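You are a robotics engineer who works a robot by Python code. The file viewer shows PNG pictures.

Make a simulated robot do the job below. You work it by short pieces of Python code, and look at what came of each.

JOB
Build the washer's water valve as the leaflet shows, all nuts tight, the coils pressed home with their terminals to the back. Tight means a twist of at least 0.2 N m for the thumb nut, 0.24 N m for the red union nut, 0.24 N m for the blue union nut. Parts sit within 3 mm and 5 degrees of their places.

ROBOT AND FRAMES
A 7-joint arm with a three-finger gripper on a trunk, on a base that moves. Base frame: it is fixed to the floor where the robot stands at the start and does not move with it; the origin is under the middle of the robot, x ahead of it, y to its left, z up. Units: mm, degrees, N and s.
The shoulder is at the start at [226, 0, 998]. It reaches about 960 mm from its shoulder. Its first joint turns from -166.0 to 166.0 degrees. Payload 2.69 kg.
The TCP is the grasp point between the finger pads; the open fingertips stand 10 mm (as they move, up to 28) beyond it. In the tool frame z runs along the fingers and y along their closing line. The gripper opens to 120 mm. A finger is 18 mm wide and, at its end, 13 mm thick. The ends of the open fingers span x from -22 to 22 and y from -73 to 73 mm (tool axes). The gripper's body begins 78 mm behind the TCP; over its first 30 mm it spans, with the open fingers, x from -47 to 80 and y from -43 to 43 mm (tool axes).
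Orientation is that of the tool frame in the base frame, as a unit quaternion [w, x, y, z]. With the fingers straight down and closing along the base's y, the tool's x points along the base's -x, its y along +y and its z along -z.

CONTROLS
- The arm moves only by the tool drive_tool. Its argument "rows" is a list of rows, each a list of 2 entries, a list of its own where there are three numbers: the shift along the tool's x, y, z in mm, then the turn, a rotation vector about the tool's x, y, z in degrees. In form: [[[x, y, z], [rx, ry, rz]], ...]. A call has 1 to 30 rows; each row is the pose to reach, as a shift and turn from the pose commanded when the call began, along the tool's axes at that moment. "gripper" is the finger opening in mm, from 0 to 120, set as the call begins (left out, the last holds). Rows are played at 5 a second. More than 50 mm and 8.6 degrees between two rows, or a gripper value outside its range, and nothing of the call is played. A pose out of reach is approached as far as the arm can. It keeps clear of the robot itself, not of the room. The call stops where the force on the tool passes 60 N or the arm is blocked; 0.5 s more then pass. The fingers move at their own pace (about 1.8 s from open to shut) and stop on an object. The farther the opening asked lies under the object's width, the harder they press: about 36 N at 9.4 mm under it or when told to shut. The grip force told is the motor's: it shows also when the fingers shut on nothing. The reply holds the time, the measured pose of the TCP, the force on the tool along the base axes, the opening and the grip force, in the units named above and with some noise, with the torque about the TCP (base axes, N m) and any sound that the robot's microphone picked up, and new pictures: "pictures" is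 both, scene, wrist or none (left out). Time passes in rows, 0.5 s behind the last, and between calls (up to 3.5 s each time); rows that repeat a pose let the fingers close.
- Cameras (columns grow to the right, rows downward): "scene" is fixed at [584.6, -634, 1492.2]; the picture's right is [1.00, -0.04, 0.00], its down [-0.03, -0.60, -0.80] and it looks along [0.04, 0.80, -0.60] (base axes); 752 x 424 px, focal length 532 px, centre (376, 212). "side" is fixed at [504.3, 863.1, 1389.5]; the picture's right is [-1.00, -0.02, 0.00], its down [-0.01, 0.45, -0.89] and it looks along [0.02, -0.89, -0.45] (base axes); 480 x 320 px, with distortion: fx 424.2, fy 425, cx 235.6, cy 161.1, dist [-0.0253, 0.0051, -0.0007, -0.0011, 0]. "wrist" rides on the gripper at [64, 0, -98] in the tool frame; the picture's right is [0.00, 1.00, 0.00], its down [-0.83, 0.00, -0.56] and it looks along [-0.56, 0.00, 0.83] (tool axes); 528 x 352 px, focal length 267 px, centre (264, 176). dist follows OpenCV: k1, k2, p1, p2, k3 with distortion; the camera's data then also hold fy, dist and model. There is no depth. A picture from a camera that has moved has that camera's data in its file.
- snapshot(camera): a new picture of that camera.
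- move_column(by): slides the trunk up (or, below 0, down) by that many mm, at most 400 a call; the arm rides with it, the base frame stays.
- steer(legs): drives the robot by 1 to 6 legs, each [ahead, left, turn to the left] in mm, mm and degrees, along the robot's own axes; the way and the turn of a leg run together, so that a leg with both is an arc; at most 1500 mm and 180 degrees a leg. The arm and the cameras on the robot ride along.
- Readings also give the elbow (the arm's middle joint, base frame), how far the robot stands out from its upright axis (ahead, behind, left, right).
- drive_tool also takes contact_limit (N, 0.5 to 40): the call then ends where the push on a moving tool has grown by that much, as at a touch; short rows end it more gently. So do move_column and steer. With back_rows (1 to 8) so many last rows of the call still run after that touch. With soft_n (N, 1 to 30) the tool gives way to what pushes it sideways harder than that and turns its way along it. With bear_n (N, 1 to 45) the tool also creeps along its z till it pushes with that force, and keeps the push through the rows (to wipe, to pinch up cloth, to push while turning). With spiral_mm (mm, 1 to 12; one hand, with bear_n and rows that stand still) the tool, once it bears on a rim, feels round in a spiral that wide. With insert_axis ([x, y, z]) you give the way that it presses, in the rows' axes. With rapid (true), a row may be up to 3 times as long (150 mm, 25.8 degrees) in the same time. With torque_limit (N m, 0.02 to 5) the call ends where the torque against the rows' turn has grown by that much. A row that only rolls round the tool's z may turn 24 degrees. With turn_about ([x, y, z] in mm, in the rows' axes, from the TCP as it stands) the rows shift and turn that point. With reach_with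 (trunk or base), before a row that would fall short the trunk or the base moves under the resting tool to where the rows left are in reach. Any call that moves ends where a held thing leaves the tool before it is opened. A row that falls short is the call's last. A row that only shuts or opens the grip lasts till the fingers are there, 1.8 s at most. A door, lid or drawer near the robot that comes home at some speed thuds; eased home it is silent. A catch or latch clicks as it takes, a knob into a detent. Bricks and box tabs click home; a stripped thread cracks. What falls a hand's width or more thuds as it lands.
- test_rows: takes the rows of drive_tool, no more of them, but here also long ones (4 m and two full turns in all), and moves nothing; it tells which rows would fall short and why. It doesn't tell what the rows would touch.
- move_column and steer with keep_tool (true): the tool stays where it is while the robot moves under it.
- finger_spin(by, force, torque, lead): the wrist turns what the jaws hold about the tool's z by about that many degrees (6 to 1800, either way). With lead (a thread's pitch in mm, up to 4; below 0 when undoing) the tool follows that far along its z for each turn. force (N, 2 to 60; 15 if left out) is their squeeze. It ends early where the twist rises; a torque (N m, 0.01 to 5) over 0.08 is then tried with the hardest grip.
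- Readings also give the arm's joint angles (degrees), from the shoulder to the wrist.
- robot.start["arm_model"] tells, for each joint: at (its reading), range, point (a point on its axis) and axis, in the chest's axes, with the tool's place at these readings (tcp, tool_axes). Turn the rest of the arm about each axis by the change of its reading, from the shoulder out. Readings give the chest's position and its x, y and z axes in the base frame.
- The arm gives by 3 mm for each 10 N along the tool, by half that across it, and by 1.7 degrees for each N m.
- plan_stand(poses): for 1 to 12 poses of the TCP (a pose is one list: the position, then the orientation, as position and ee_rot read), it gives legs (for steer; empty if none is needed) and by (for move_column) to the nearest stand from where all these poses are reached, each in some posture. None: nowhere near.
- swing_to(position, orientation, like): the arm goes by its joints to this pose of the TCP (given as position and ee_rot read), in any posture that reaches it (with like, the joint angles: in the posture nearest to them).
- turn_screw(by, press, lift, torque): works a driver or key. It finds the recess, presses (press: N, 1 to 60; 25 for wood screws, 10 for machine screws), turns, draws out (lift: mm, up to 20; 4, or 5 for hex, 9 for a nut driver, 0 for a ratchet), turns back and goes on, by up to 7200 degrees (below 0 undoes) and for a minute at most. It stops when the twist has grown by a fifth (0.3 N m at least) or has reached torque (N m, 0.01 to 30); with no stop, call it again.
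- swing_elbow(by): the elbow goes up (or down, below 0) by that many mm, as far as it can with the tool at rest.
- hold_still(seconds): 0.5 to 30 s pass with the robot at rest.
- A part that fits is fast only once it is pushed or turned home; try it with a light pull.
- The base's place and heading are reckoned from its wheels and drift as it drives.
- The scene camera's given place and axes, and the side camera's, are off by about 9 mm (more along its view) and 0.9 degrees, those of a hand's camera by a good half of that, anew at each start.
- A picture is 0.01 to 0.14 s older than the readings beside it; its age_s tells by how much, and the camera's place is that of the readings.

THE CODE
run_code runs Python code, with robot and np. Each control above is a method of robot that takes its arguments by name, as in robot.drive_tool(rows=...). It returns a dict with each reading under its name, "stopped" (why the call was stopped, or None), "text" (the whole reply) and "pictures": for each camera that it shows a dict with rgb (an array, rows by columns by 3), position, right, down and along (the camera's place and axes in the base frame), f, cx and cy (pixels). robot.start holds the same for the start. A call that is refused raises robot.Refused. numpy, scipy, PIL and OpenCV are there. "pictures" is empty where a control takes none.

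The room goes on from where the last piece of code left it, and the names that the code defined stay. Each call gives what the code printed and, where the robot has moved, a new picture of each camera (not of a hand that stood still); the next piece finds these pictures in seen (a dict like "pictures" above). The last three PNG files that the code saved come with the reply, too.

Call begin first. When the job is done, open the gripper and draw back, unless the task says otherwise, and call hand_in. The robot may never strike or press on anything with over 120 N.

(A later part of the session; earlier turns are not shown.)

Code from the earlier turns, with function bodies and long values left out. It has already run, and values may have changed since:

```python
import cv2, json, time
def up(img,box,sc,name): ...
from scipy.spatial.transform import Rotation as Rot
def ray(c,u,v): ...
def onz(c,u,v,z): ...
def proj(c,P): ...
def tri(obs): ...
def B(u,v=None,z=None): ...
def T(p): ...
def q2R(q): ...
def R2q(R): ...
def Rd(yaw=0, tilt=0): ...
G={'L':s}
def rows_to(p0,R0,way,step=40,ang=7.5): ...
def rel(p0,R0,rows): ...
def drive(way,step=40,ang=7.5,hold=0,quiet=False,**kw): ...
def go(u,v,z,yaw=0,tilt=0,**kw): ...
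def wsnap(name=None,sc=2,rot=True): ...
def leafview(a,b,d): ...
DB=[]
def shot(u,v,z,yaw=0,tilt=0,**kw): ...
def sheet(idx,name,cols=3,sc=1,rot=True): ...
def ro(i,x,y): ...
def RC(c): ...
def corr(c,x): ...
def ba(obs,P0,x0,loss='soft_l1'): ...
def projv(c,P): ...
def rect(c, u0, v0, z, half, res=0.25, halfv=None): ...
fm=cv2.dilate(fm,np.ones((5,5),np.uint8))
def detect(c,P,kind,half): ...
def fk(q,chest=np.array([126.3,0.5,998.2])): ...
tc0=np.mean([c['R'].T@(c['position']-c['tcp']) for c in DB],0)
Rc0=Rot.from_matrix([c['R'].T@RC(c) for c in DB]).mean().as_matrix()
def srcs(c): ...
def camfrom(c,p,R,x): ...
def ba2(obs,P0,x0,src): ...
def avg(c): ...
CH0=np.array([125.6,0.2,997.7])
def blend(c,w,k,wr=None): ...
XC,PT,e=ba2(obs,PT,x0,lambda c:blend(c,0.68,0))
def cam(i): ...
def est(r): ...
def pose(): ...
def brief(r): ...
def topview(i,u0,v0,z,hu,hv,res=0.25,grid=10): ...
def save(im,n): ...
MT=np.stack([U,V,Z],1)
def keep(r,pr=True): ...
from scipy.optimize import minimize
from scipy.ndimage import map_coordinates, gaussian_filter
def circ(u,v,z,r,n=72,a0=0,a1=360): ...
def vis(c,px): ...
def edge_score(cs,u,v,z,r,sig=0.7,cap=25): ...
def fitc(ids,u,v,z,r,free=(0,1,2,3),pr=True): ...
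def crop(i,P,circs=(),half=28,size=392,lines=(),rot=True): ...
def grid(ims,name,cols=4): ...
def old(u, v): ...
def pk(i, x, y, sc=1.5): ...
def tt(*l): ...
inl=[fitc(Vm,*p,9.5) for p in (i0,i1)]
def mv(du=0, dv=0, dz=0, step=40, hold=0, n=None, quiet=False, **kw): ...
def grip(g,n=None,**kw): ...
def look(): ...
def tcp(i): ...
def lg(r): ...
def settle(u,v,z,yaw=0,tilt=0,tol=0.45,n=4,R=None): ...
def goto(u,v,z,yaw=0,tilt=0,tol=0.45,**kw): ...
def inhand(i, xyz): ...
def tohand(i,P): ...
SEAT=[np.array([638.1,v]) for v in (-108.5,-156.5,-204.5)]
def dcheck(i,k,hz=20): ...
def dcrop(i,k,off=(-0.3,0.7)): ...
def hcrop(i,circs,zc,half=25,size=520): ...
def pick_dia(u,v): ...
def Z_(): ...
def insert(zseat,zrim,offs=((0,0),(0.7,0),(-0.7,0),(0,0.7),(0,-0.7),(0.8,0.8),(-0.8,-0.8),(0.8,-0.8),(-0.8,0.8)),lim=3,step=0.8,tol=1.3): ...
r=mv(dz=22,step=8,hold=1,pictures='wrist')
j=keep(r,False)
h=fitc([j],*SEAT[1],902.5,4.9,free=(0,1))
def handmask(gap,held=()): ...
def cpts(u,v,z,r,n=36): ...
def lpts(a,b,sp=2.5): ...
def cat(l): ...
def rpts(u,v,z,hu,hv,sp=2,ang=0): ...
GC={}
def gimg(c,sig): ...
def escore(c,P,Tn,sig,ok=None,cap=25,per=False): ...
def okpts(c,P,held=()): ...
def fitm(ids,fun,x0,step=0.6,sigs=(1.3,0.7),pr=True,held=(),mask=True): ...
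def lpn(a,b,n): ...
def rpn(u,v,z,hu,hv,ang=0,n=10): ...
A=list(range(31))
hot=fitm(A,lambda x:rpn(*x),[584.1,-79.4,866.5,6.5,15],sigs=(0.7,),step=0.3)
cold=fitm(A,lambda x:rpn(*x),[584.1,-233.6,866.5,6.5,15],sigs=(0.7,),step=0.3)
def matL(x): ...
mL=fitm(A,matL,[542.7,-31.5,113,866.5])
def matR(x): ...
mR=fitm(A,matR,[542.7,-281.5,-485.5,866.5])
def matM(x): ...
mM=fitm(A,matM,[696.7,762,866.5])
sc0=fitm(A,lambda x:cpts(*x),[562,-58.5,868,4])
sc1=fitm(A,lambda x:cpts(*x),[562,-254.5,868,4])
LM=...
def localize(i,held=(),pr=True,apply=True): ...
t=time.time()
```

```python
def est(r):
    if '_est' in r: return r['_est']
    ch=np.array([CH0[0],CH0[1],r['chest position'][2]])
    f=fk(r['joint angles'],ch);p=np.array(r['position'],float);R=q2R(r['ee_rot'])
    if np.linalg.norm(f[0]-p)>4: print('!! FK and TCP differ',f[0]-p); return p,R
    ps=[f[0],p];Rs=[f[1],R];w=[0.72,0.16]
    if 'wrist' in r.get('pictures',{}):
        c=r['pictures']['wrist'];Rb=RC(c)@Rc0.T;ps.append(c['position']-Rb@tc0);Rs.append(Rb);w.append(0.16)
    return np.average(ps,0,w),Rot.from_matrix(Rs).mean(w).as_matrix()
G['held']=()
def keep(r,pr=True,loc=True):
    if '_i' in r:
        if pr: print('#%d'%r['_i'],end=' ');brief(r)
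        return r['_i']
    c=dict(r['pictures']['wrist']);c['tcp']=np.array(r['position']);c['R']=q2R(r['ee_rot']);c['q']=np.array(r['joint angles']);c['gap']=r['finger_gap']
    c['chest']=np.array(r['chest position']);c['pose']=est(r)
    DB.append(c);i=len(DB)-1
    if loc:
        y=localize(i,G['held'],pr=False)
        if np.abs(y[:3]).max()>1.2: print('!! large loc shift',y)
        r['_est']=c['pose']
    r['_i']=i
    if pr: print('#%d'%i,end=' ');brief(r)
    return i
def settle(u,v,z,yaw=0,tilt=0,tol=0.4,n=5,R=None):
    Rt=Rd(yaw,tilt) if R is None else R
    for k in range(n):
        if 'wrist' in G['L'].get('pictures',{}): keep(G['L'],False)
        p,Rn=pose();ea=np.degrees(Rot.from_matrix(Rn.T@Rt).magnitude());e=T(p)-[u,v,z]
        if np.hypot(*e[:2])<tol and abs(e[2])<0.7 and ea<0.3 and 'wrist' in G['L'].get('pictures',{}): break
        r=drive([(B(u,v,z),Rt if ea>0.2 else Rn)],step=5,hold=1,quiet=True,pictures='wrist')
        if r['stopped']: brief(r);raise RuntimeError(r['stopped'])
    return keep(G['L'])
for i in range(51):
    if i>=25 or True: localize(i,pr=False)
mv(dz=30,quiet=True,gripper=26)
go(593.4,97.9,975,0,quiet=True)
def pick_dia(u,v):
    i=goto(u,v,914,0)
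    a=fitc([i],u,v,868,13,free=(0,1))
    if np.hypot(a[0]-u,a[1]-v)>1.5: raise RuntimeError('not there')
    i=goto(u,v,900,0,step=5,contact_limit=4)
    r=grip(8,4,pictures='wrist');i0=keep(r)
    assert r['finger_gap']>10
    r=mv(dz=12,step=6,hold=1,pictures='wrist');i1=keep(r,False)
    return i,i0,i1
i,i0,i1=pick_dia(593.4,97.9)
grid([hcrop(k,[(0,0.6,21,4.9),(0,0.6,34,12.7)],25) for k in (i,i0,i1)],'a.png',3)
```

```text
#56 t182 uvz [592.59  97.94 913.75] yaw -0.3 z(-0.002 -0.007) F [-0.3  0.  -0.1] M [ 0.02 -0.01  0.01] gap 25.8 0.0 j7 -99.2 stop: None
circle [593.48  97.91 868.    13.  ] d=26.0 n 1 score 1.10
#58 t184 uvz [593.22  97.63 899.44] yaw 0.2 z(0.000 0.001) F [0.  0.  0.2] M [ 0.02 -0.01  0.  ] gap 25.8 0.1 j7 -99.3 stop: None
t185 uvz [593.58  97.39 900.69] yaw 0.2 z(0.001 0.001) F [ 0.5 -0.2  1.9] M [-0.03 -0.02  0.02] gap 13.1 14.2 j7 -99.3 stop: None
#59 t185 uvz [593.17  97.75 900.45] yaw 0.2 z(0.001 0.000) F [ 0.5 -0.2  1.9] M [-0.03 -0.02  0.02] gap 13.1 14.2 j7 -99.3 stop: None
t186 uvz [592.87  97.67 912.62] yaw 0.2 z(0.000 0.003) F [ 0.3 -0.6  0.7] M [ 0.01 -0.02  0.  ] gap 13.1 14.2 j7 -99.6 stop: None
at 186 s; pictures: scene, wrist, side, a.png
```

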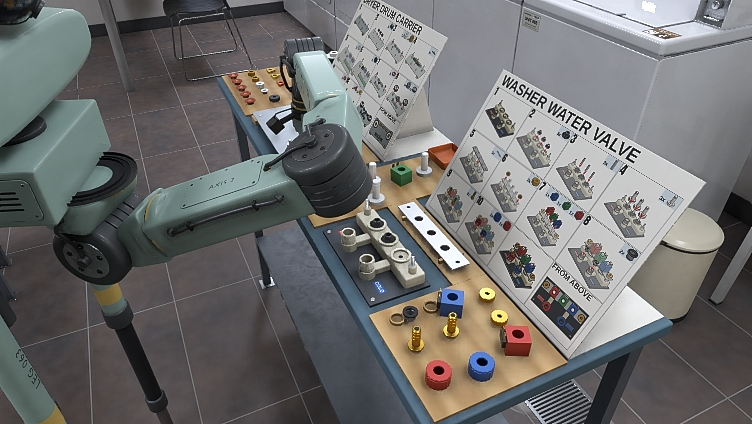

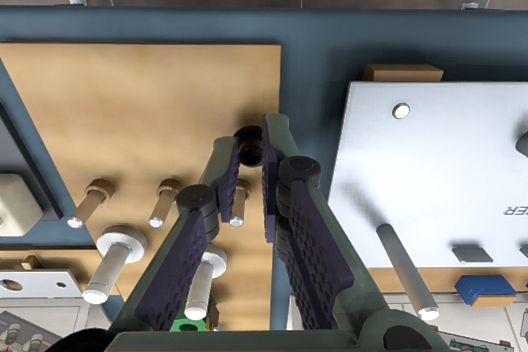

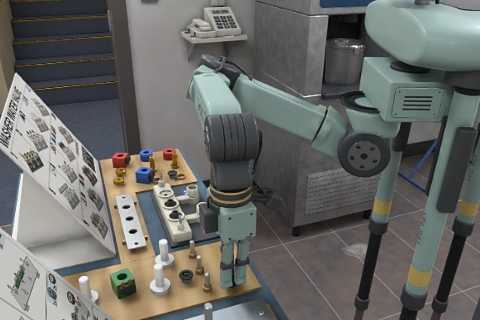

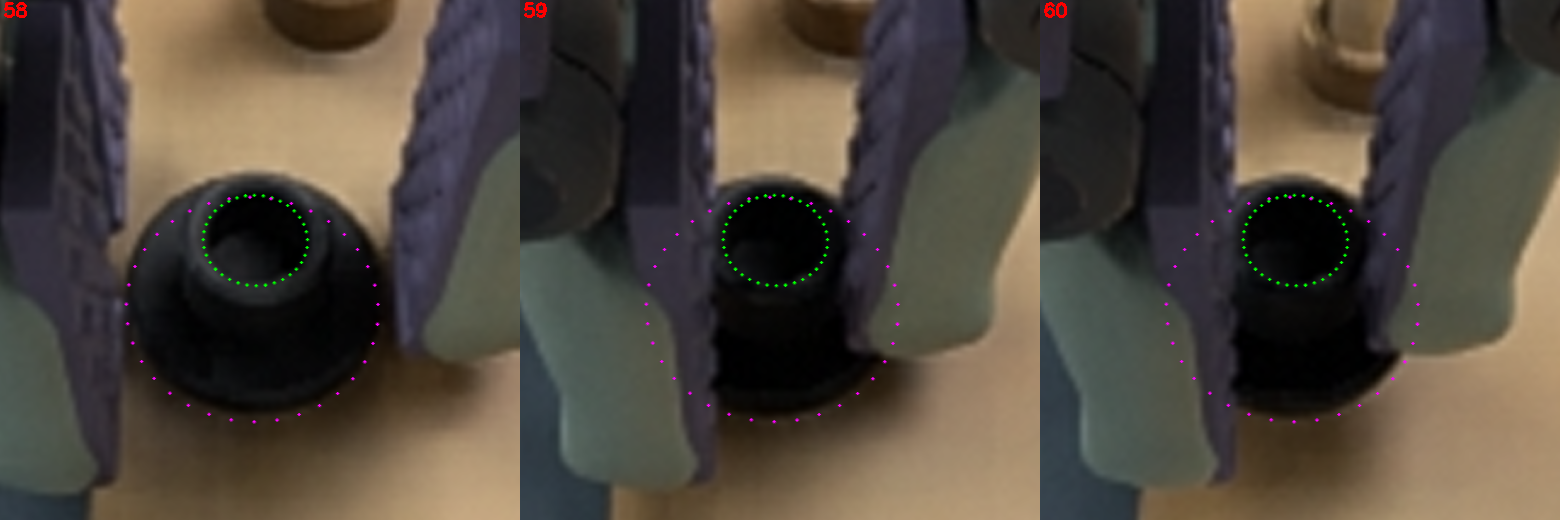

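```python
def insert(zseat,zrim,offs=((0,0),(0.7,0),(-0.7,0),(0,0.7),(0,-0.7),(0.8,0.8),(-0.8,-0.8),(0.8,-0.8),(-0.8,0.8)),lim=3,step=0.8,tol=1.3):
    prev=np.zeros(2)
    for k,o in enumerate(offs):
        if k:
            d=np.array(o)-prev;prev=np.array(o,float)
            mv(0,0,max(1.5,zrim+1.5-Z_()),quiet=True);mv(d[0],d[1],0,quiet=True)
        dz=zseat-4-Z_()
        r=mv(dz=dz,n=int(min(30,np.ceil(abs(dz)/step))),contact_limit=lim,pictures='wrist',quiet=True);i=keep(r)
        if Z_()<zseat+tol: print('seated at try',k);return i
    raise RuntimeError('not seated')
def brief(r):
    p,R=est(r);p=T(p);x=MT.T@R[:,0];z=MT.T@R[:,2]
    st=r['stopped'];st='' if not st else 'STOP:'+st.replace('the force on the tool changed by as much as was asked','contact').replace("; the commanded pose now lies on the row's line, as far along as the tool got",'')
    ex=[l for l in r['text'].split('\n') if 'sound' in l.lower() or 'heard' in l.lower() or 'short' in l.lower()]
    print('t%.0f'%r['clock'],'uvz',p,'yaw %.1f'%np.degrees(np.arctan2(-x[1],-x[0])),'z(%.3f %.3f)'%(z[0],z[1]),'F',T(r['contact_force']).round(1),'M',T(r['moment']),'gap',r['finger_gap'],r['grip_force'],'j7',r['joint angles'][6],st,*ex)
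mv(dz=64,quiet=True)
G['held']=((0,0,15,35,14),)
go(637.7,-205.1,977,0,quiet=True)
go(637.7,-205.1,938,0,quiet=True)
i=goto(637.7,-205.1,932,0,step=5)
j=insert(924.5,929.3,lim=4)
G['held']=()
grip(22,3)
r=mv(dz=22,step=8,hold=1,pictures='wrist');j=keep(r,False)
hs=[fitc([j],*SEAT[k],902.8,4.9,free=(0,1)) for k in range(3)]
grid([crop(j,[*SEAT[k],898],[hs[k],(*SEAT[k],894.7,13.5)],28,520) for k in range(3)],'a.png',3)
```

```text
#66 t194 uvz [ 638.08 -204.56  931.39] yaw 0.2 z(-0.005 -0.003) F [-0.1  0.4  0.1] M [0.01 0.02 0.06] gap 13.1 14.1 j7 -140.0 
#67 t196 uvz [ 637.9  -205.02  924.57] yaw -0.2 z(-0.004 -0.002) F [-2.2  0.4  0.3] M [-0.02 -0.03  0.01] gap 13.1 13.9 j7 -139.5 STOP:stopped in row 11: contact
seated at try 0
t197 uvz [ 637.38 -204.69  924.5 ] yaw -0.2 z(-0.004 -0.002) F [-0.1 -0.4  0. ] M [0.01 0.02 0.  ] gap 22.1 0.0 j7 -139.5 
t198 uvz [ 638.5  -205.82  947.07] yaw -0.2 z(-0.003 -0.002) F [0.5 0.4 0.9] M [ 0.01 -0.02  0.03] gap 22.1 0.2 j7 -141.1 
circle [ 639.11 -107.98  902.8     4.9 ] d=9.8 n 1 score 1.35
circle [ 638.24 -155.48  902.8     4.9 ] d=9.8 n 1 score 1.05
circle [ 637.98 -204.    902.8     4.9 ] d=9.8 n 1 score 1.04
at 198 s; pictures: scene, wrist, side, a.png
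```

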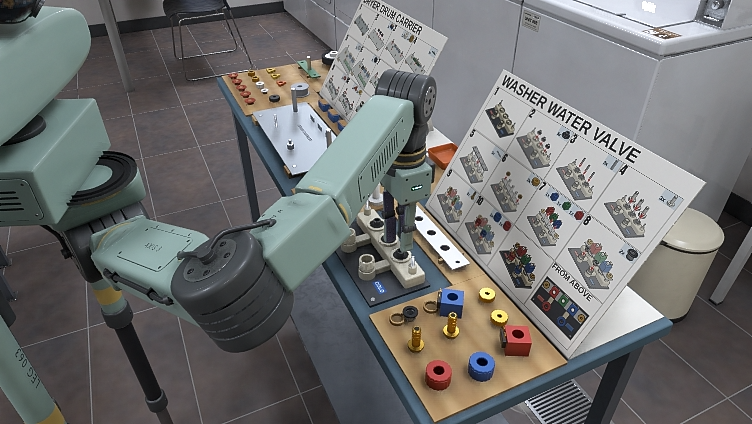

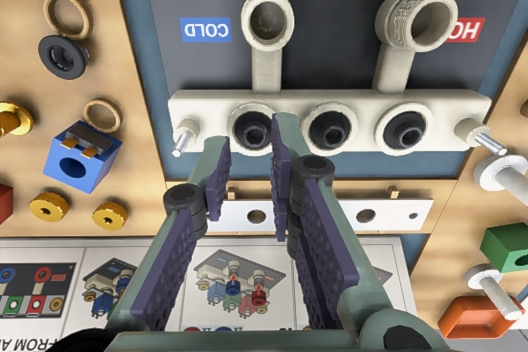

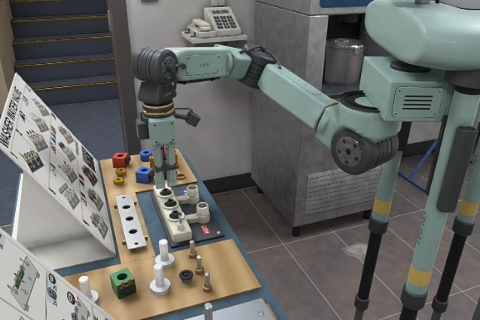

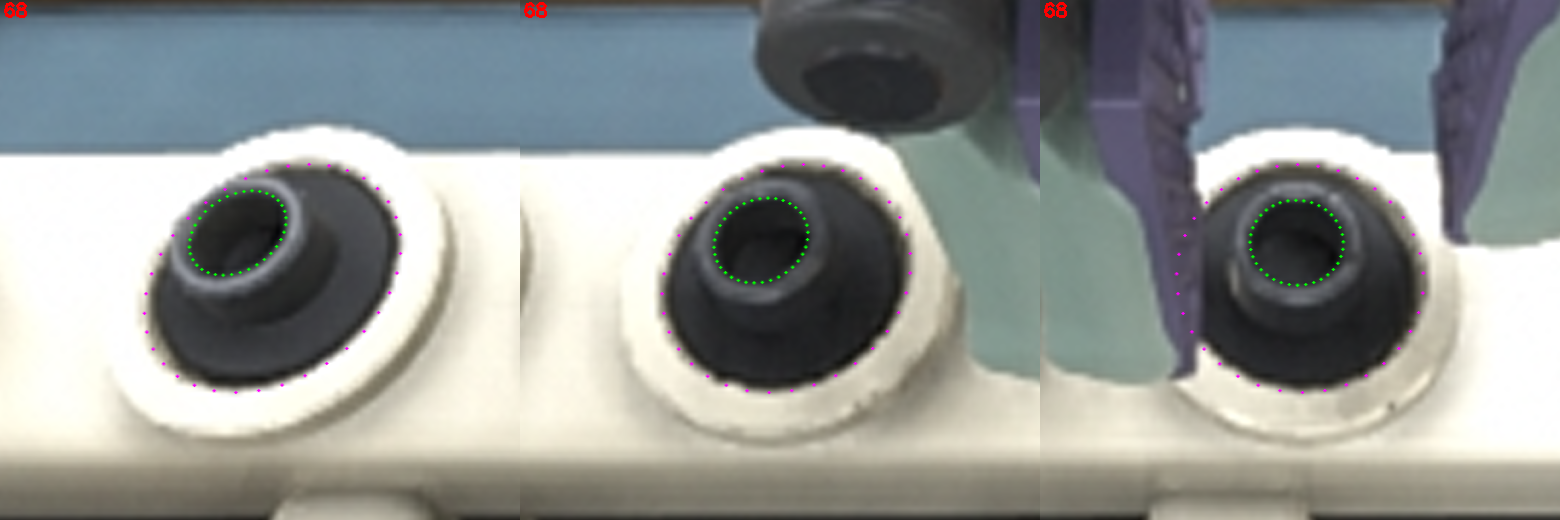

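```python
del LM['dot2']
mv(dz=25,quiet=True,gripper=70)
ids=[68]
for a in [(638,-190,970,-90,0),(650,-156,970,-180,0),(638,-120,970,-270,0),(638,-110,970,-135,0),(625,-130,965,0,0)]:
    ids.append(shot(*a))
DH=[fitm(ids,lambda x:cpts(*x),[*SEAT[k],903,4.9]) for k in range(3)]
grip(24,8)
go(620,-5.5,960,0,quiet=True)
i=goto(631.8,-5.5,938,0)
grid([crop(k,[*SEAT[1],898],[DH[1]],24) for k in ids[:4]]+[crop(i,[631.8,-5.5,885],[(631.8,-5.5,900.5,4.4),(631.8,-5.5,875,7.5)],24)],'a.png',4)
```

```text
#69 t202 uvz [ 637.78 -189.09  969.09] yaw -89.8 z(-0.006 0.002) F [-0.4 -0.1  0.2] M [ 0.01  0.02 -0.02] gap 69.4 0.0 j7 -51.6 
#70 t205 uvz [ 650.06 -155.31  969.65] yaw 179.7 z(0.003 -0.003) F [0.  0.1 0.6] M [0.   0.03 0.  ] gap 69.4 0.0 j7 42.6 
#71 t208 uvz [ 638.67 -120.4   971.  ] yaw 90.3 z(0.001 0.000) F [-0.1 -0.4  0.2] M [ 0.01 -0.    0.01] gap 69.4 0.1 j7 137.7 
#72 t212 uvz [ 637.55 -110.58  969.52] yaw -134.8 z(-0.003 0.001) F [0.9 0.2 0.1] M [0.03 0.01 0.02] gap 69.4 0.1 j7 7.2 
#73 t216 uvz [ 625.25 -129.67  964.74] yaw -0.1 z(0.003 0.004) F [ 0.4 -0.9  0.2] M [-0.01  0.01  0.01] gap 69.4 0.0 j7 -129.1 
fit [ 638.74 -108.37  903.33    5.02] score 1.16 pts 144
fit [ 637.92 -155.79  903.43    5.04] score 1.14 pts 201
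fit [ 637.63 -204.02  903.69    5.05] score 1.26 pts 90
t219 uvz [ 624.94 -129.51  965.15] yaw -0.2 z(0.003 0.003) F [-0.1 -0.8  0.1] M [0.04 0.02 0.  ] gap 23.8 0.0 j7 -129.1 
#74 t221 uvz [632.16  -5.43 938.34] yaw -0.1 z(0.002 0.004) F [ 0.5  0.8 -0.5] M [-0.    0.02 -0.02] gap 23.8 0.0 j7 -114.7
at 221 s; pictures: scene, wrist, side, a.png
```

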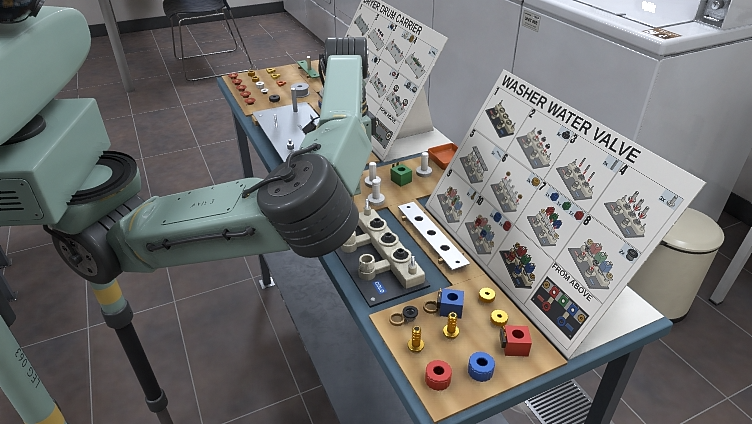

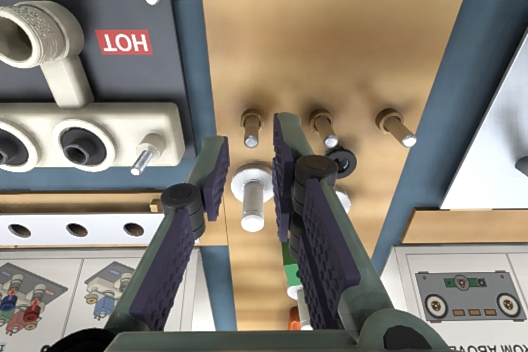

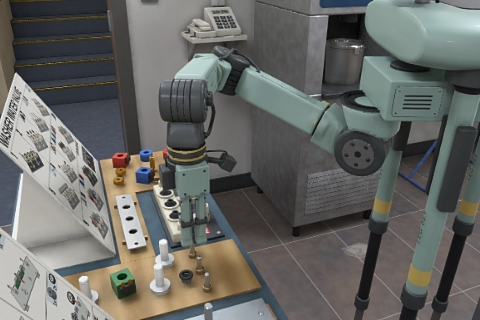

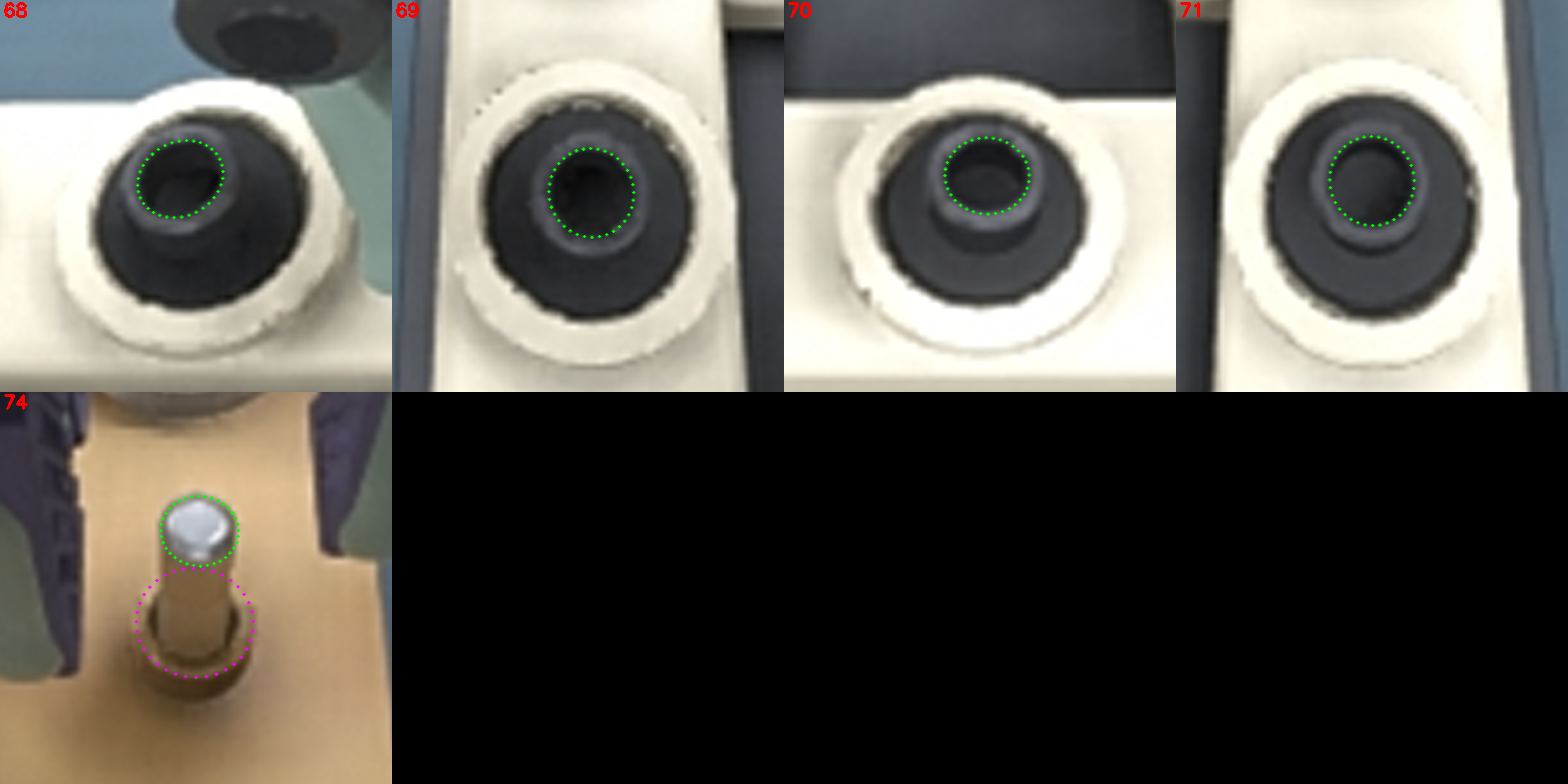

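```python
def cylsil(P0,P1,r,campos,n=14):
    # two silhouette lines of a cylinder as seen from campos (table frame)
    P0=np.array(P0,float);P1=np.array(P1,float);a=(P1-P0)/np.linalg.norm(P1-P0);d=campos-P0;d-=a*(d@a);L=np.linalg.norm(d);d/=L;w=np.cross(a,d)
    c_=r/L;s_=np.sqrt(1-c_*c_)
    return [np.array([P0+r*(c_*d+sg*s_*w),P1+r*(c_*d+sg*s_*w)]) for sg in(1,-1)]
PLG=[]
for p,idl in (((631.8,-5.5),[3,4,5,14,15,16,24,25,26,27,74]),((631.6,41.4),[3,4,5,14,15,16,24,25,26,27,74,40,41]),((632,88),[3,4,14,15,16,24,25,26,27,74,56])):
    PLG.append(fitm(idl,lambda x:cpts(*x),[*p,900,4.2]))
def pick_plunger(k,zg=912.5):
    u,v=PLG[k][:2]
    i=goto(u+6.5,v,938,0)
    a=fitm([i],lambda x:cpts(x[0],x[1],PLG[k][2],PLG[k][3]),[u,v])
    if np.hypot(a[0]-u,a[1]-v)>1.5: raise RuntimeError('not there')
    i=goto(u+6.5,v,zg,0,step=5,contact_limit=4,tol=0.6)
    r=grip(5.5,4,pictures='wrist');i0=keep(r)
    r=mv(dz=16,step=4,hold=1,pictures='wrist',contact_limit=8);i1=keep(r,False)
    return i,i0,i1
i,i0,i1=pick_plunger(0)
def plcrop(i,x=6.5,y=0,zt=12,zb=46.8,size=520): return hcrop(i,[(x,y,zt,4.4),(x,y,zb,4.4)],30,25,size)
grid([plcrop(k) for k in (i,i0,i1)],'a.png',3)
```

```text
fit [632.11  -5.32 900.78   3.6 ] score 1.29 pts 396
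fit [632.16  41.82 900.81   3.71] score 1.29 pts 447
fit [632.04  88.89 900.54   3.68] score 1.22 pts 396
#78 t223 uvz [638.17  -5.38 937.96] yaw -0.1 z(0.002 0.004) F [0.6 0.3 0. ] M [ 0.03 -0.    0.02] gap 23.8 0.0 j7 -115.2 
fit [632.78  -6.08] score 0.85 pts 36
#84 t228 uvz [637.85  -6.18 912.88] yaw 0.3 z(-0.002 -0.004) F [ 0.3  0.5 -0.5] M [-0.02  0.04 -0.01] gap 23.8 0.0 j7 -115.0 
t229 uvz [637.48  -5.88 913.38] yaw 0.4 z(-0.002 -0.004) F [-0.2  0.7 -0.2] M [ 0.05 -0.03  0.01] gap 8.8 7.0 j7 -115.0 
#85 t229 uvz [637.75  -6.18 912.78] yaw 0.4 z(-0.002 -0.004) F [-0.2  0.7 -0.2] M [ 0.05 -0.03  0.01] gap 8.8 7.0 j7 -115.0 
t230 uvz [637.97  -5.25 928.64] yaw 0.4 z(-0.002 -0.004) F [ 0.3 -0.3 -1. ] M [0.03 0.01 0.  ] gap 8.8 7.0 j7 -115.4
at 230 s; pictures: scene, wrist, side, a.png
```

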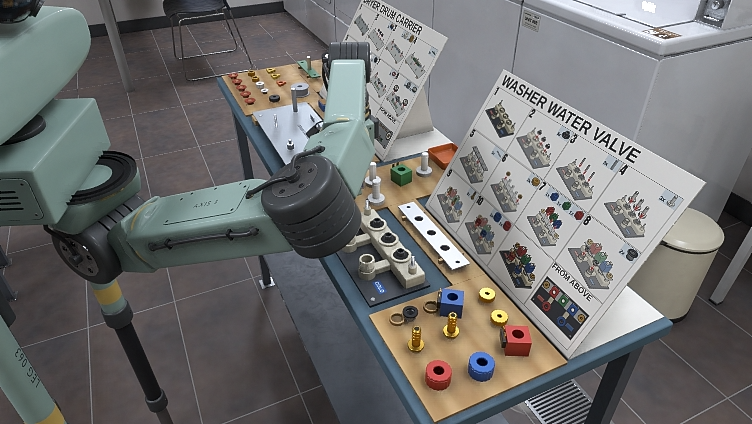

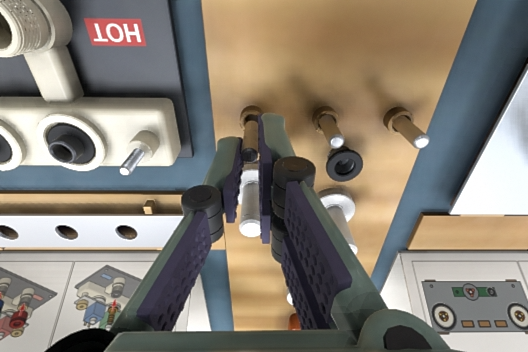

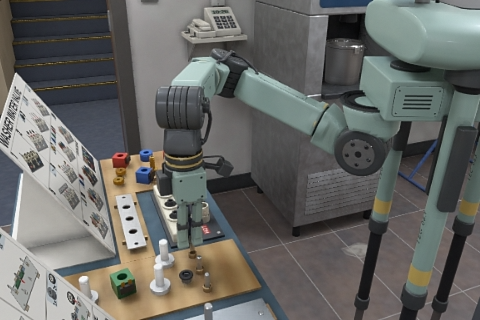

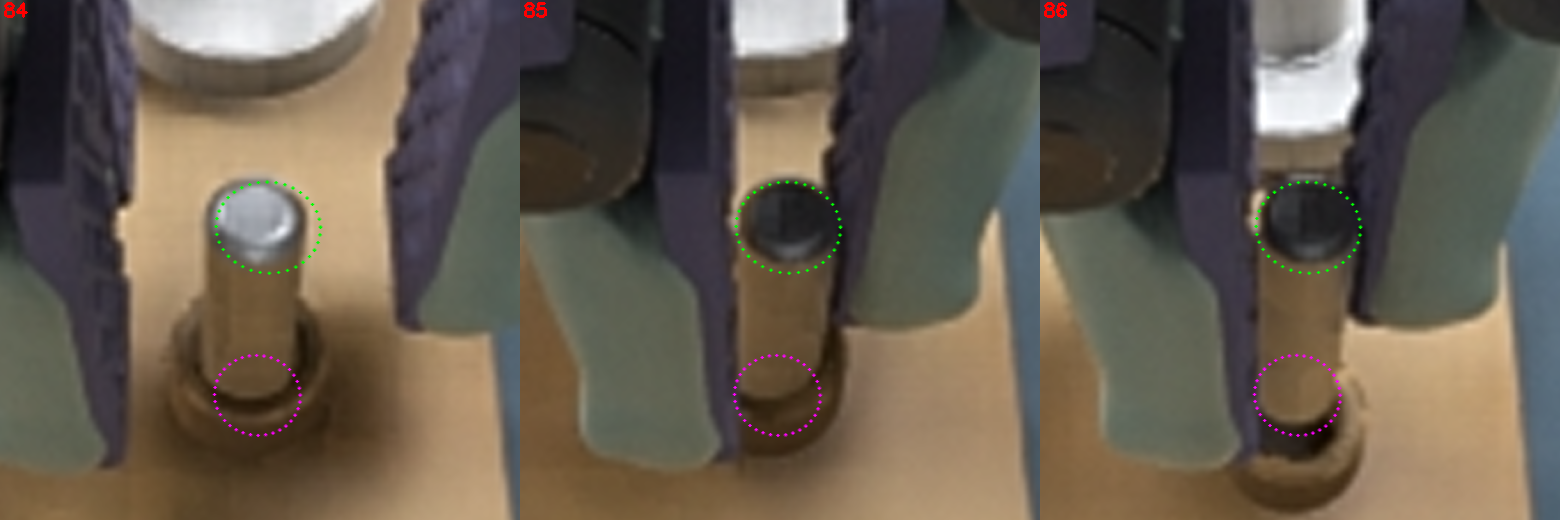

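```python
for k in list(range(51,67))+list(range(74,87)):
    p,R=DB[k]['pose'];z=MT.T@R[:,2];x=MT.T@R[:,0];print(k,T(p),np.degrees(z[:2]),'%.2f'%np.degrees(np.arctan2(-x[1],-x[0])),'loc shift',T(p-DB[k]['pose0'][0]))
```

```text
51 [593.64  99.25 915.88] [0.2  0.45] 0.21 loc shift [-0.09  0.5   0.18]
52 [592.69  97.64 914.89] [-0.37  0.28] 0.19 loc shift [-0.1   0.29 -0.39]
53 [593.08  97.52 913.43] [0.04 0.11] -0.31 loc shift [-0.08 -0.09  0.03]
54 [594.08  97.05 913.14] [-0.01  0.06] 0.23 loc shift [-0.12  0.12  0.29]
55 [594.5   97.94 914.07] [0.02 0.09] 0.26 loc shift [ 0.33 -0.17 -0.59]
56 [592.59  97.94 913.75] [-0.14 -0.38] -0.27 loc shift [-0.28 -0.22 -0.15]
57 [593.66  98.61 899.5 ] [0.01 0.1 ] -0.30 loc shift [-0.18 -0.21 -0.23]
58 [593.22  97.63 899.44] [0.02 0.07] 0.21 loc shift [-0.37 -0.04 -0.4 ]
59 [593.17  97.75 900.45] [0.07 0.03] 0.18 loc shift [-0.41  0.36 -0.25]
60 [592.57  97.65 912.31] [0.03 0.15] 0.23 loc shift [-0.29 -0.02 -0.31]
61 [ 637.14 -204.92  932.62] [0.5  0.09] 0.26 loc shift [ 0.23 -0.11 -0.16]
62 [ 638.54 -206.03  932.48] [-0.24 -0.14] 0.26 loc shift [ 0.25 -0.31 -0.  ]
63 [ 637.58 -205.56  931.61] [-0.21 -0.17] -0.25 loc shift [ 0.14 -0.52  0.3 ]
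64 [ 638.   -204.75  932.5 ] [0.01 0.27] -0.26 loc shift [ 0.35 -0.34  0.02]
65 [ 637.52 -205.33  932.43] [0.49 0.09] 0.25 loc shift [ 0.27 -0.17 -0.33]
66 [ 638.08 -204.56  931.39] [-0.26 -0.19] 0.24 loc shift [ 0.72 -0.18  0.53]
74 [632.16  -5.43 938.34] [0.14 0.21] -0.07 loc shift [ 0.18 -0.17  0.13]
75 [638.84  -5.86 936.76] [0.06 0.25] -0.04 loc shift [ 0.01 -0.37  0.03]
76 [638.1   -5.49 938.39] [-0.09 -0.22] 0.43 loc shift [ 0.03 -0.06  0.33]
77 [638.46  -4.69 937.47] [-0.07 -0.22] -0.10 loc shift [ 0.05 -0.25 -0.3 ]
78 [638.17  -5.38 937.96] [0.11 0.24] -0.11 loc shift [ 0.51 -0.05 -0.04]
79 [638.46  -4.55 911.91] [0.06 0.2 ] -0.13 loc shift [0.45 0.09 0.04]
80 [639.29  -4.78 913.03] [-0.07 -0.24] -0.12 loc shift [-0.12 -0.04 -0.25]
81 [638.82  -5.85 913.08] [-0.12 -0.26] 0.38 loc shift [ 0.47 -0.16 -0.05]
82 [638.06  -5.4  911.42] [0.11 0.15] -0.15 loc shift [ 0.15  0.13 -0.21]
83 [638.34  -5.44 912.76] [0.14 0.24] -0.17 loc shift [ 0.31 -0.03 -0.  ]
84 [637.85  -6.18 912.88] [-0.09 -0.24] 0.31 loc shift [ 0.27  0.21 -0.54]
85 [637.75  -6.18 912.78] [-0.09 -0.26] 0.39 loc shift [ 0.27 -0.29 -0.6 ]
86 [638.02  -5.23 928.55] [-0.12 -0.26] 0.41 loc shift [ 0.05  0.02 -0.08]
at 230 s; pictures: none, as the robot has not moved
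```

```python
Ps=np.array([DB[k]['pose'][0] for k in range(0,87)])
for ax in range(3):
    best=sorted([(abs(np.mean(np.exp(2j*np.pi*Ps[:,ax]/g))),g) for g in np.arange(0.6,2.5,0.0005)])[-3:]
    print(ax,[(round(a,2),round(b,4)) for a,b in best])
for k in list(range(51,67))+list(range(74,87)):
    p,R=DB[k]['pose'];print(k,p,Rot.from_matrix(R).as_euler('ZYX',degrees=True),np.degrees(Rot.from_matrix(R@q2R([0,0,1,0]).T).as_rotvec()))
```

```text
0 [(np.float64(0.37), np.float64(1.1045)), (np.float64(0.37), np.float64(1.104)), (np.float64(0.38), np.float64(0.758))]
1 [(np.float64(0.34), np.float64(1.0175)), (np.float64(0.36), np.float64(1.0185)), (np.float64(0.37), np.float64(1.018))]
2 [(np.float64(0.25), np.float64(0.977)), (np.float64(0.25), np.float64(0.976)), (np.float64(0.25), np.float64(0.9765))]
51 [516.02 309.82 915.88] [-158.3     0.21  179.55] [ 0.49 -0.12 21.7 ]
52 [515.73 307.97 914.89] [-158.32   -0.37  179.72] [ 0.2   0.42 21.68]
53 [516.13 308.01 913.43] [-158.82    0.04  179.89] [ 0.12 -0.01 21.18]
54 [517.23 307.94 913.14] [-158.28   -0.01  179.94] [ 0.06  0.02 21.72]
55 [517.29 308.92 914.07] [-158.25    0.02  179.91] [ 0.09 -0.01 21.75]
56 [515.52 308.21 913.75] [-158.78   -0.14 -179.62] [-0.4   0.06 21.22]
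57 [516.27 309.23 899.5 ] [-158.81    0.01  179.9 ] [ 0.1   0.01 21.19]
58 [516.21 308.16 899.44] [-158.3     0.02  179.93] [ 0.08 -0.01 21.7 ]
59 [516.13 308.25 900.45] [-158.33    0.07  179.97] [ 0.04 -0.06 21.67]
60 [515.61 307.94 912.31] [-158.28    0.03  179.85] [ 0.16  0.   21.72]
61 [667.92  42.73 932.62] [-158.25    0.5   179.91] [ 0.18 -0.47 21.75]
62 [669.63  42.2  932.48] [-158.25   -0.24 -179.86] [-0.18  0.21 21.75]
63 [668.56  42.3  931.61] [-158.76   -0.2  -179.83] [-0.21  0.17 21.24]
64 [668.65  43.2  932.5 ] [-158.77    0.01  179.73] [ 0.27  0.04 21.23]
65 [668.42  42.49 932.43] [-158.26    0.49  179.91] [ 0.18 -0.47 21.74]
66 [668.66  43.41 931.39] [-158.27   -0.26 -179.81] [-0.24  0.22 21.73]
74 [590.21 226.53 938.34] [-158.58    0.14  179.79] [ 0.23 -0.1  21.42]
75 [596.58 228.57 936.76] [-158.55    0.06  179.75] [ 0.26 -0.02 21.45]
76 [595.75 228.65 938.39] [-158.08   -0.09 -179.78] [-0.24  0.04 21.92]
77 [595.79 229.52 937.47] [-158.61   -0.07 -179.78] [-0.23  0.02 21.39]
78 [595.78 228.78 937.96] [-158.62    0.11  179.76] [ 0.26 -0.06 21.38]
79 [595.75 229.65 911.91] [-158.64    0.06  179.8 ] [ 0.21 -0.02 21.36]
80 [596.6  229.74 913.03] [-158.63   -0.07 -179.76] [-0.25  0.03 21.37]
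81 [596.56 228.58 913.08] [-158.13   -0.12 -179.74] [-0.28  0.07 21.87]
82 [595.69 228.72 911.42] [-158.66    0.11  179.85] [ 0.17 -0.08 21.34]
83 [595.95 228.78 912.76] [-158.68    0.14  179.76] [ 0.26 -0.1  21.32]
84 [595.77 227.91 912.88] [-158.2    -0.09 -179.76] [-0.26  0.04 21.8 ]
85 [595.68 227.88 912.78] [-158.12   -0.09 -179.74] [-0.27  0.04 21.88]
86 [595.58 228.86 928.55] [-158.11   -0.12 -179.74] [-0.28  0.07 21.89]
at 230 s; pictures: none, as the robot has not moved
```

```python
def settle(u,v,z,yaw=0,tilt=0,tol=0.58,n=4,R=None,ztol=0.8,atol=0.36):
    Rt=Rd(yaw,tilt) if R is None else R
    if 'wrist' not in G['L'].get('pictures',{}):
        G['L']=robot.drive_tool(rows=[[[0,0,0],[0,0,0]]],pictures='wrist')
    for k in range(n):
        keep(G['L'],False)
        p,Rn=pose();e=B(u,v,z)-p;ea=np.degrees(Rot.from_matrix(Rt@Rn.T).as_rotvec())
        d=np.where(abs(e)>[tol,tol,ztol],np.sign(e)*np.maximum(1,np.round(abs(e))),0)
        da=np.where(abs(ea)>atol,np.sign(ea)*np.maximum(1,np.round(abs(ea)*2))/2,0)
        if not d.any() and not da.any(): break
        r=drive([(p+d,Rot.from_rotvec(np.radians(da)).as_matrix()@Rn)],step=5,hold=1,quiet=True,pictures='wrist')
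        if r['stopped']: brief(r);raise RuntimeError(r['stopped'])
    return keep(G['L'])
def goto(u,v,z,yaw=0,tilt=0,tol=0.58,**kw):
    r=go(u,v,z,yaw,tilt,hold=1,quiet=True,pictures='wrist',**kw)
    if r['stopped']: brief(r);raise RuntimeError(r['stopped'])
    return settle(u,v,z,yaw,tilt,tol)
def aim(P,off,yaw=0):
    # TCP place that puts tool point off on P
    return np.array(P,float)-T(Rd(yaw)@np.array(off,float))
G['held']=((6,0,10,48,5),)
mv(dz=55,quiet=True)
off=(5.9,0,47.0)
t_=aim([*DH[0][:2],907],off);print(t_)
go(t_[0],t_[1],984,0,quiet=True)
i=goto(*t_,step=10)
def plc2(i,k,off): 
    return crop(i,[*DH[k][:2],912],[(*inhand(i,[off[0],off[1],off[2]-35]),4.1),(*inhand(i,off),4.1),DH[k]],25,700)
print(inhand(i,off),DH[0])
grid([plc2(i,0,off)],'a.png',1)
```

```text
[ 644.64 -108.37  954.  ]
#88 t234 uvz [ 644.34 -108.48  954.42] yaw -0.2 z(-0.001 -0.000) F [ 1.1 -0.2  1. ] M [-0.    0.02 -0.01] gap 8.8 6.9 j7 -127.7 
[ 638.38 -108.47  907.43] [ 638.74 -108.37  903.33    5.02]
at 234 s; pictures: scene, wrist, side, a.png
```

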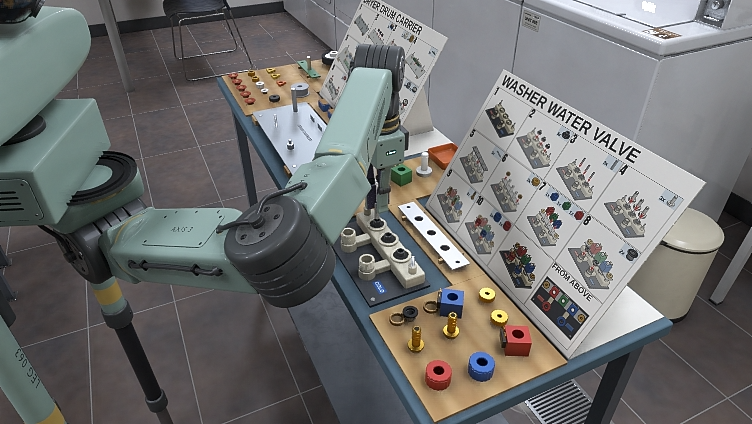

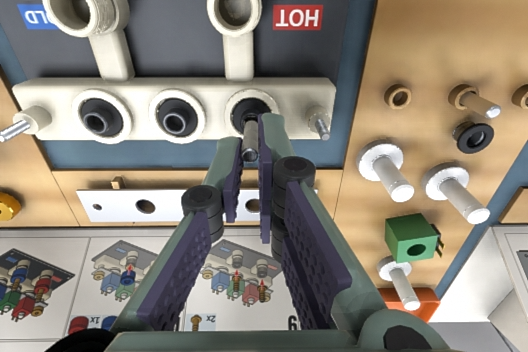

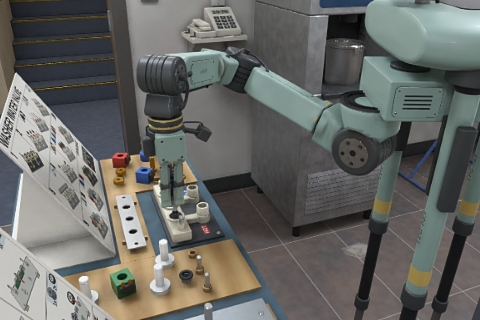

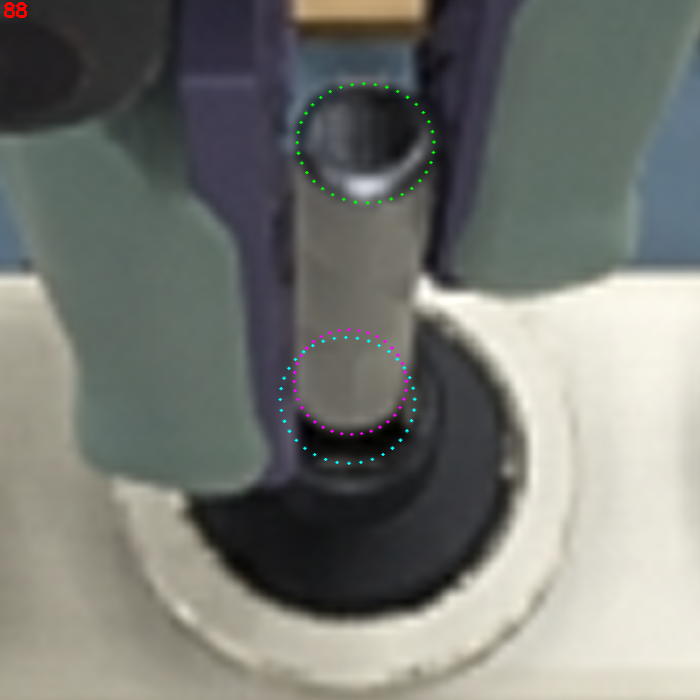

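```python
r=mv(dz=-19,n=24,contact_limit=3,pictures='wrist');j=keep(r)
print(inhand(j,off))
grid([plc2(j,0,off)],'a.png',1)
```

```text
t239 uvz [ 644.46 -108.59  941.47] yaw -0.1 z(-0.001 -0.001) F [-0.1  0.8 -0.1] M [-0.01 -0.04  0.  ] gap 8.8 7.3 j7 -127.4 STOP:stopped in row 20: contact
#89 t239 uvz [ 644.34 -108.9   941.81] yaw -0.2 z(-0.001 -0.001) F [-0.1  0.8 -0.1] M [-0.01 -0.04  0.  ] gap 8.8 7.3 j7 -127.4 STOP:stopped in row 20: contact
[ 638.37 -108.92  894.82]
at 239 s; pictures: scene, wrist, side, a.png
```

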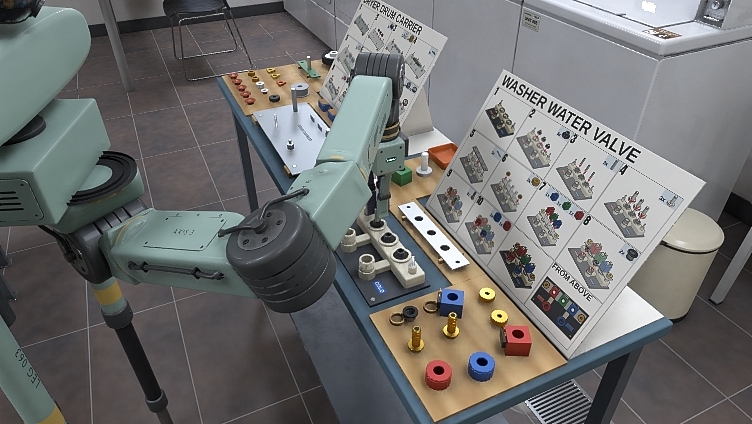

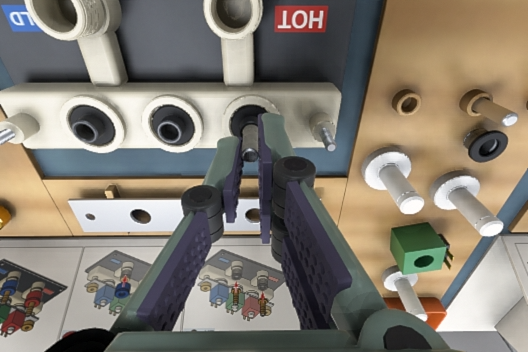

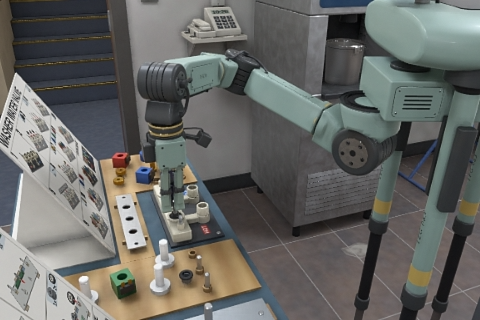

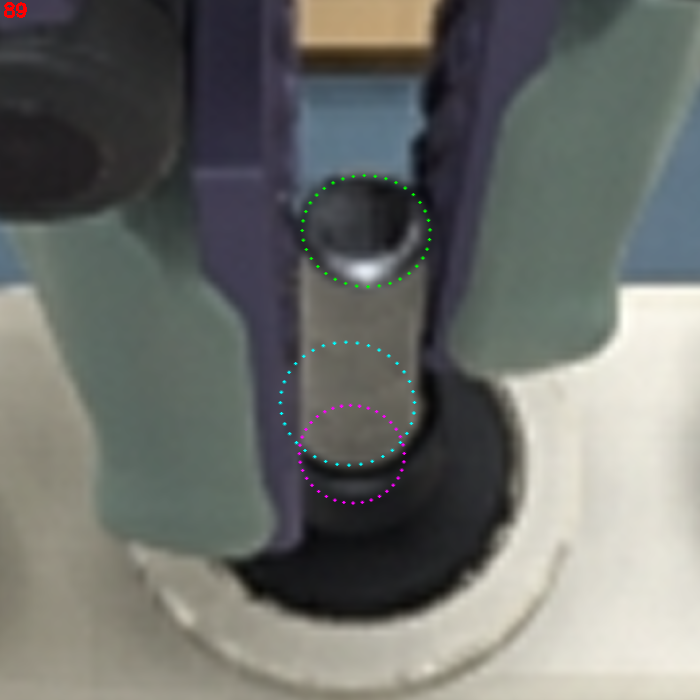

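```python
G['held']=()
grip(22,3)
r=mv(dz=26,step=8,hold=1,pictures='wrist');j=keep(r,False)
a=fitm([j],lambda x:cpts(x[0],x[1],929.3,3.6),DH[0][:2])
im0=crop(j,[*DH[0][:2],912],[(*DH[0][:2],929.3,4.1),DH[0]],25,390)
mv(dz=12,quiet=True)
def pick_plunger(k,zg=912.5):
    u,v=PLG[k][:2]
    go(u+6.5,v,980,0,quiet=True)
    i=goto(u+6.5,v,938,0)
    a=fitm([i],lambda x:cpts(x[0],x[1],PLG[k][2],PLG[k][3]),[u,v])
    if np.hypot(a[0]-u,a[1]-v)>1.5: raise RuntimeError('not there')
    i=goto(u+6.5,v,zg,0,step=5,contact_limit=4)
    r=grip(5.5,4,pictures='wrist');i0=keep(r)
    assert r['grip_force']>3
    G['held']=((6,0,10,50,5),)
    r=mv(dz=16,step=4,hold=1,pictures='wrist',contact_limit=8);i1=keep(r,False)
    o=tohand(i,[u,v,865.7]);print('bottom in hand',o,tohand(i0,[u,v,865.7]))
    return i,i0,i1,o
i,i0,i1,o=pick_plunger(1,915)
def plcrop(i,o,size=390): return hcrop(i,[(o[0],0,o[2]-35,4.1),(o[0],0,o[2],4.1)],30,22,size)
grid([im0]+[plcrop(k,o) for k in (i,i0,i1)],'a.png',4)
```

```text
t240 uvz [ 644.39 -108.21  942.05] yaw -0.1 z(0.000 -0.000) F [0.5 0.2 0. ] M [0.01 0.01 0.  ] gap 22.3 0.1 j7 -127.4 
t241 uvz [ 643.12 -108.52  967.96] yaw -0.1 z(-0.000 -0.002) F [-0.6  0.8 -0.2] M [ 0.03 -0.01 -0.01] gap 22.1 0.1 j7 -127.9 
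fit [ 638.53 -108.17] score 0.96 pts 36
#91 t243 uvz [638.55  42.23 937.46] yaw 0.1 z(0.002 0.005) F [0.1 1.3 0.9] M [-0.01 -0.03  0.02] gap 22.4 0.1 j7 -110.9 
fit [632.34  42.25] score 0.75 pts 36
#93 t245 uvz [638.87  41.78 915.59] yaw 0.1 z(-0.002 -0.004) F [ 0.8 -0.2 -0.7] M [-0.01  0.03 -0.01] gap 22.4 0.1 j7 -110.4 
t247 uvz [638.58  41.44 916.15] yaw 0.1 z(-0.002 -0.004) F [ 0.3 -0.6  0.3] M [ 0.01 -0.02 -0.04] gap 8.7 12.4 j7 -110.4 
#94 t247 uvz [638.88  41.71 915.56] yaw 0.1 z(-0.002 -0.004) F [ 0.3 -0.6  0.3] M [ 0.01 -0.02 -0.04] gap 8.7 12.4 j7 -110.4 
t248 uvz [640.07  41.91 930.97] yaw 0.0 z(-0.002 -0.003) F [ 0.4 -0.7 -0.2] M [-0.01  0.   -0.03] gap 8.7 12.7 j7 -110.9 
bottom in hand [ 6.61  0.25 49.9 ] [ 6.63  0.32 49.87]
at 248 s; pictures: scene, wrist, side, a.png
```

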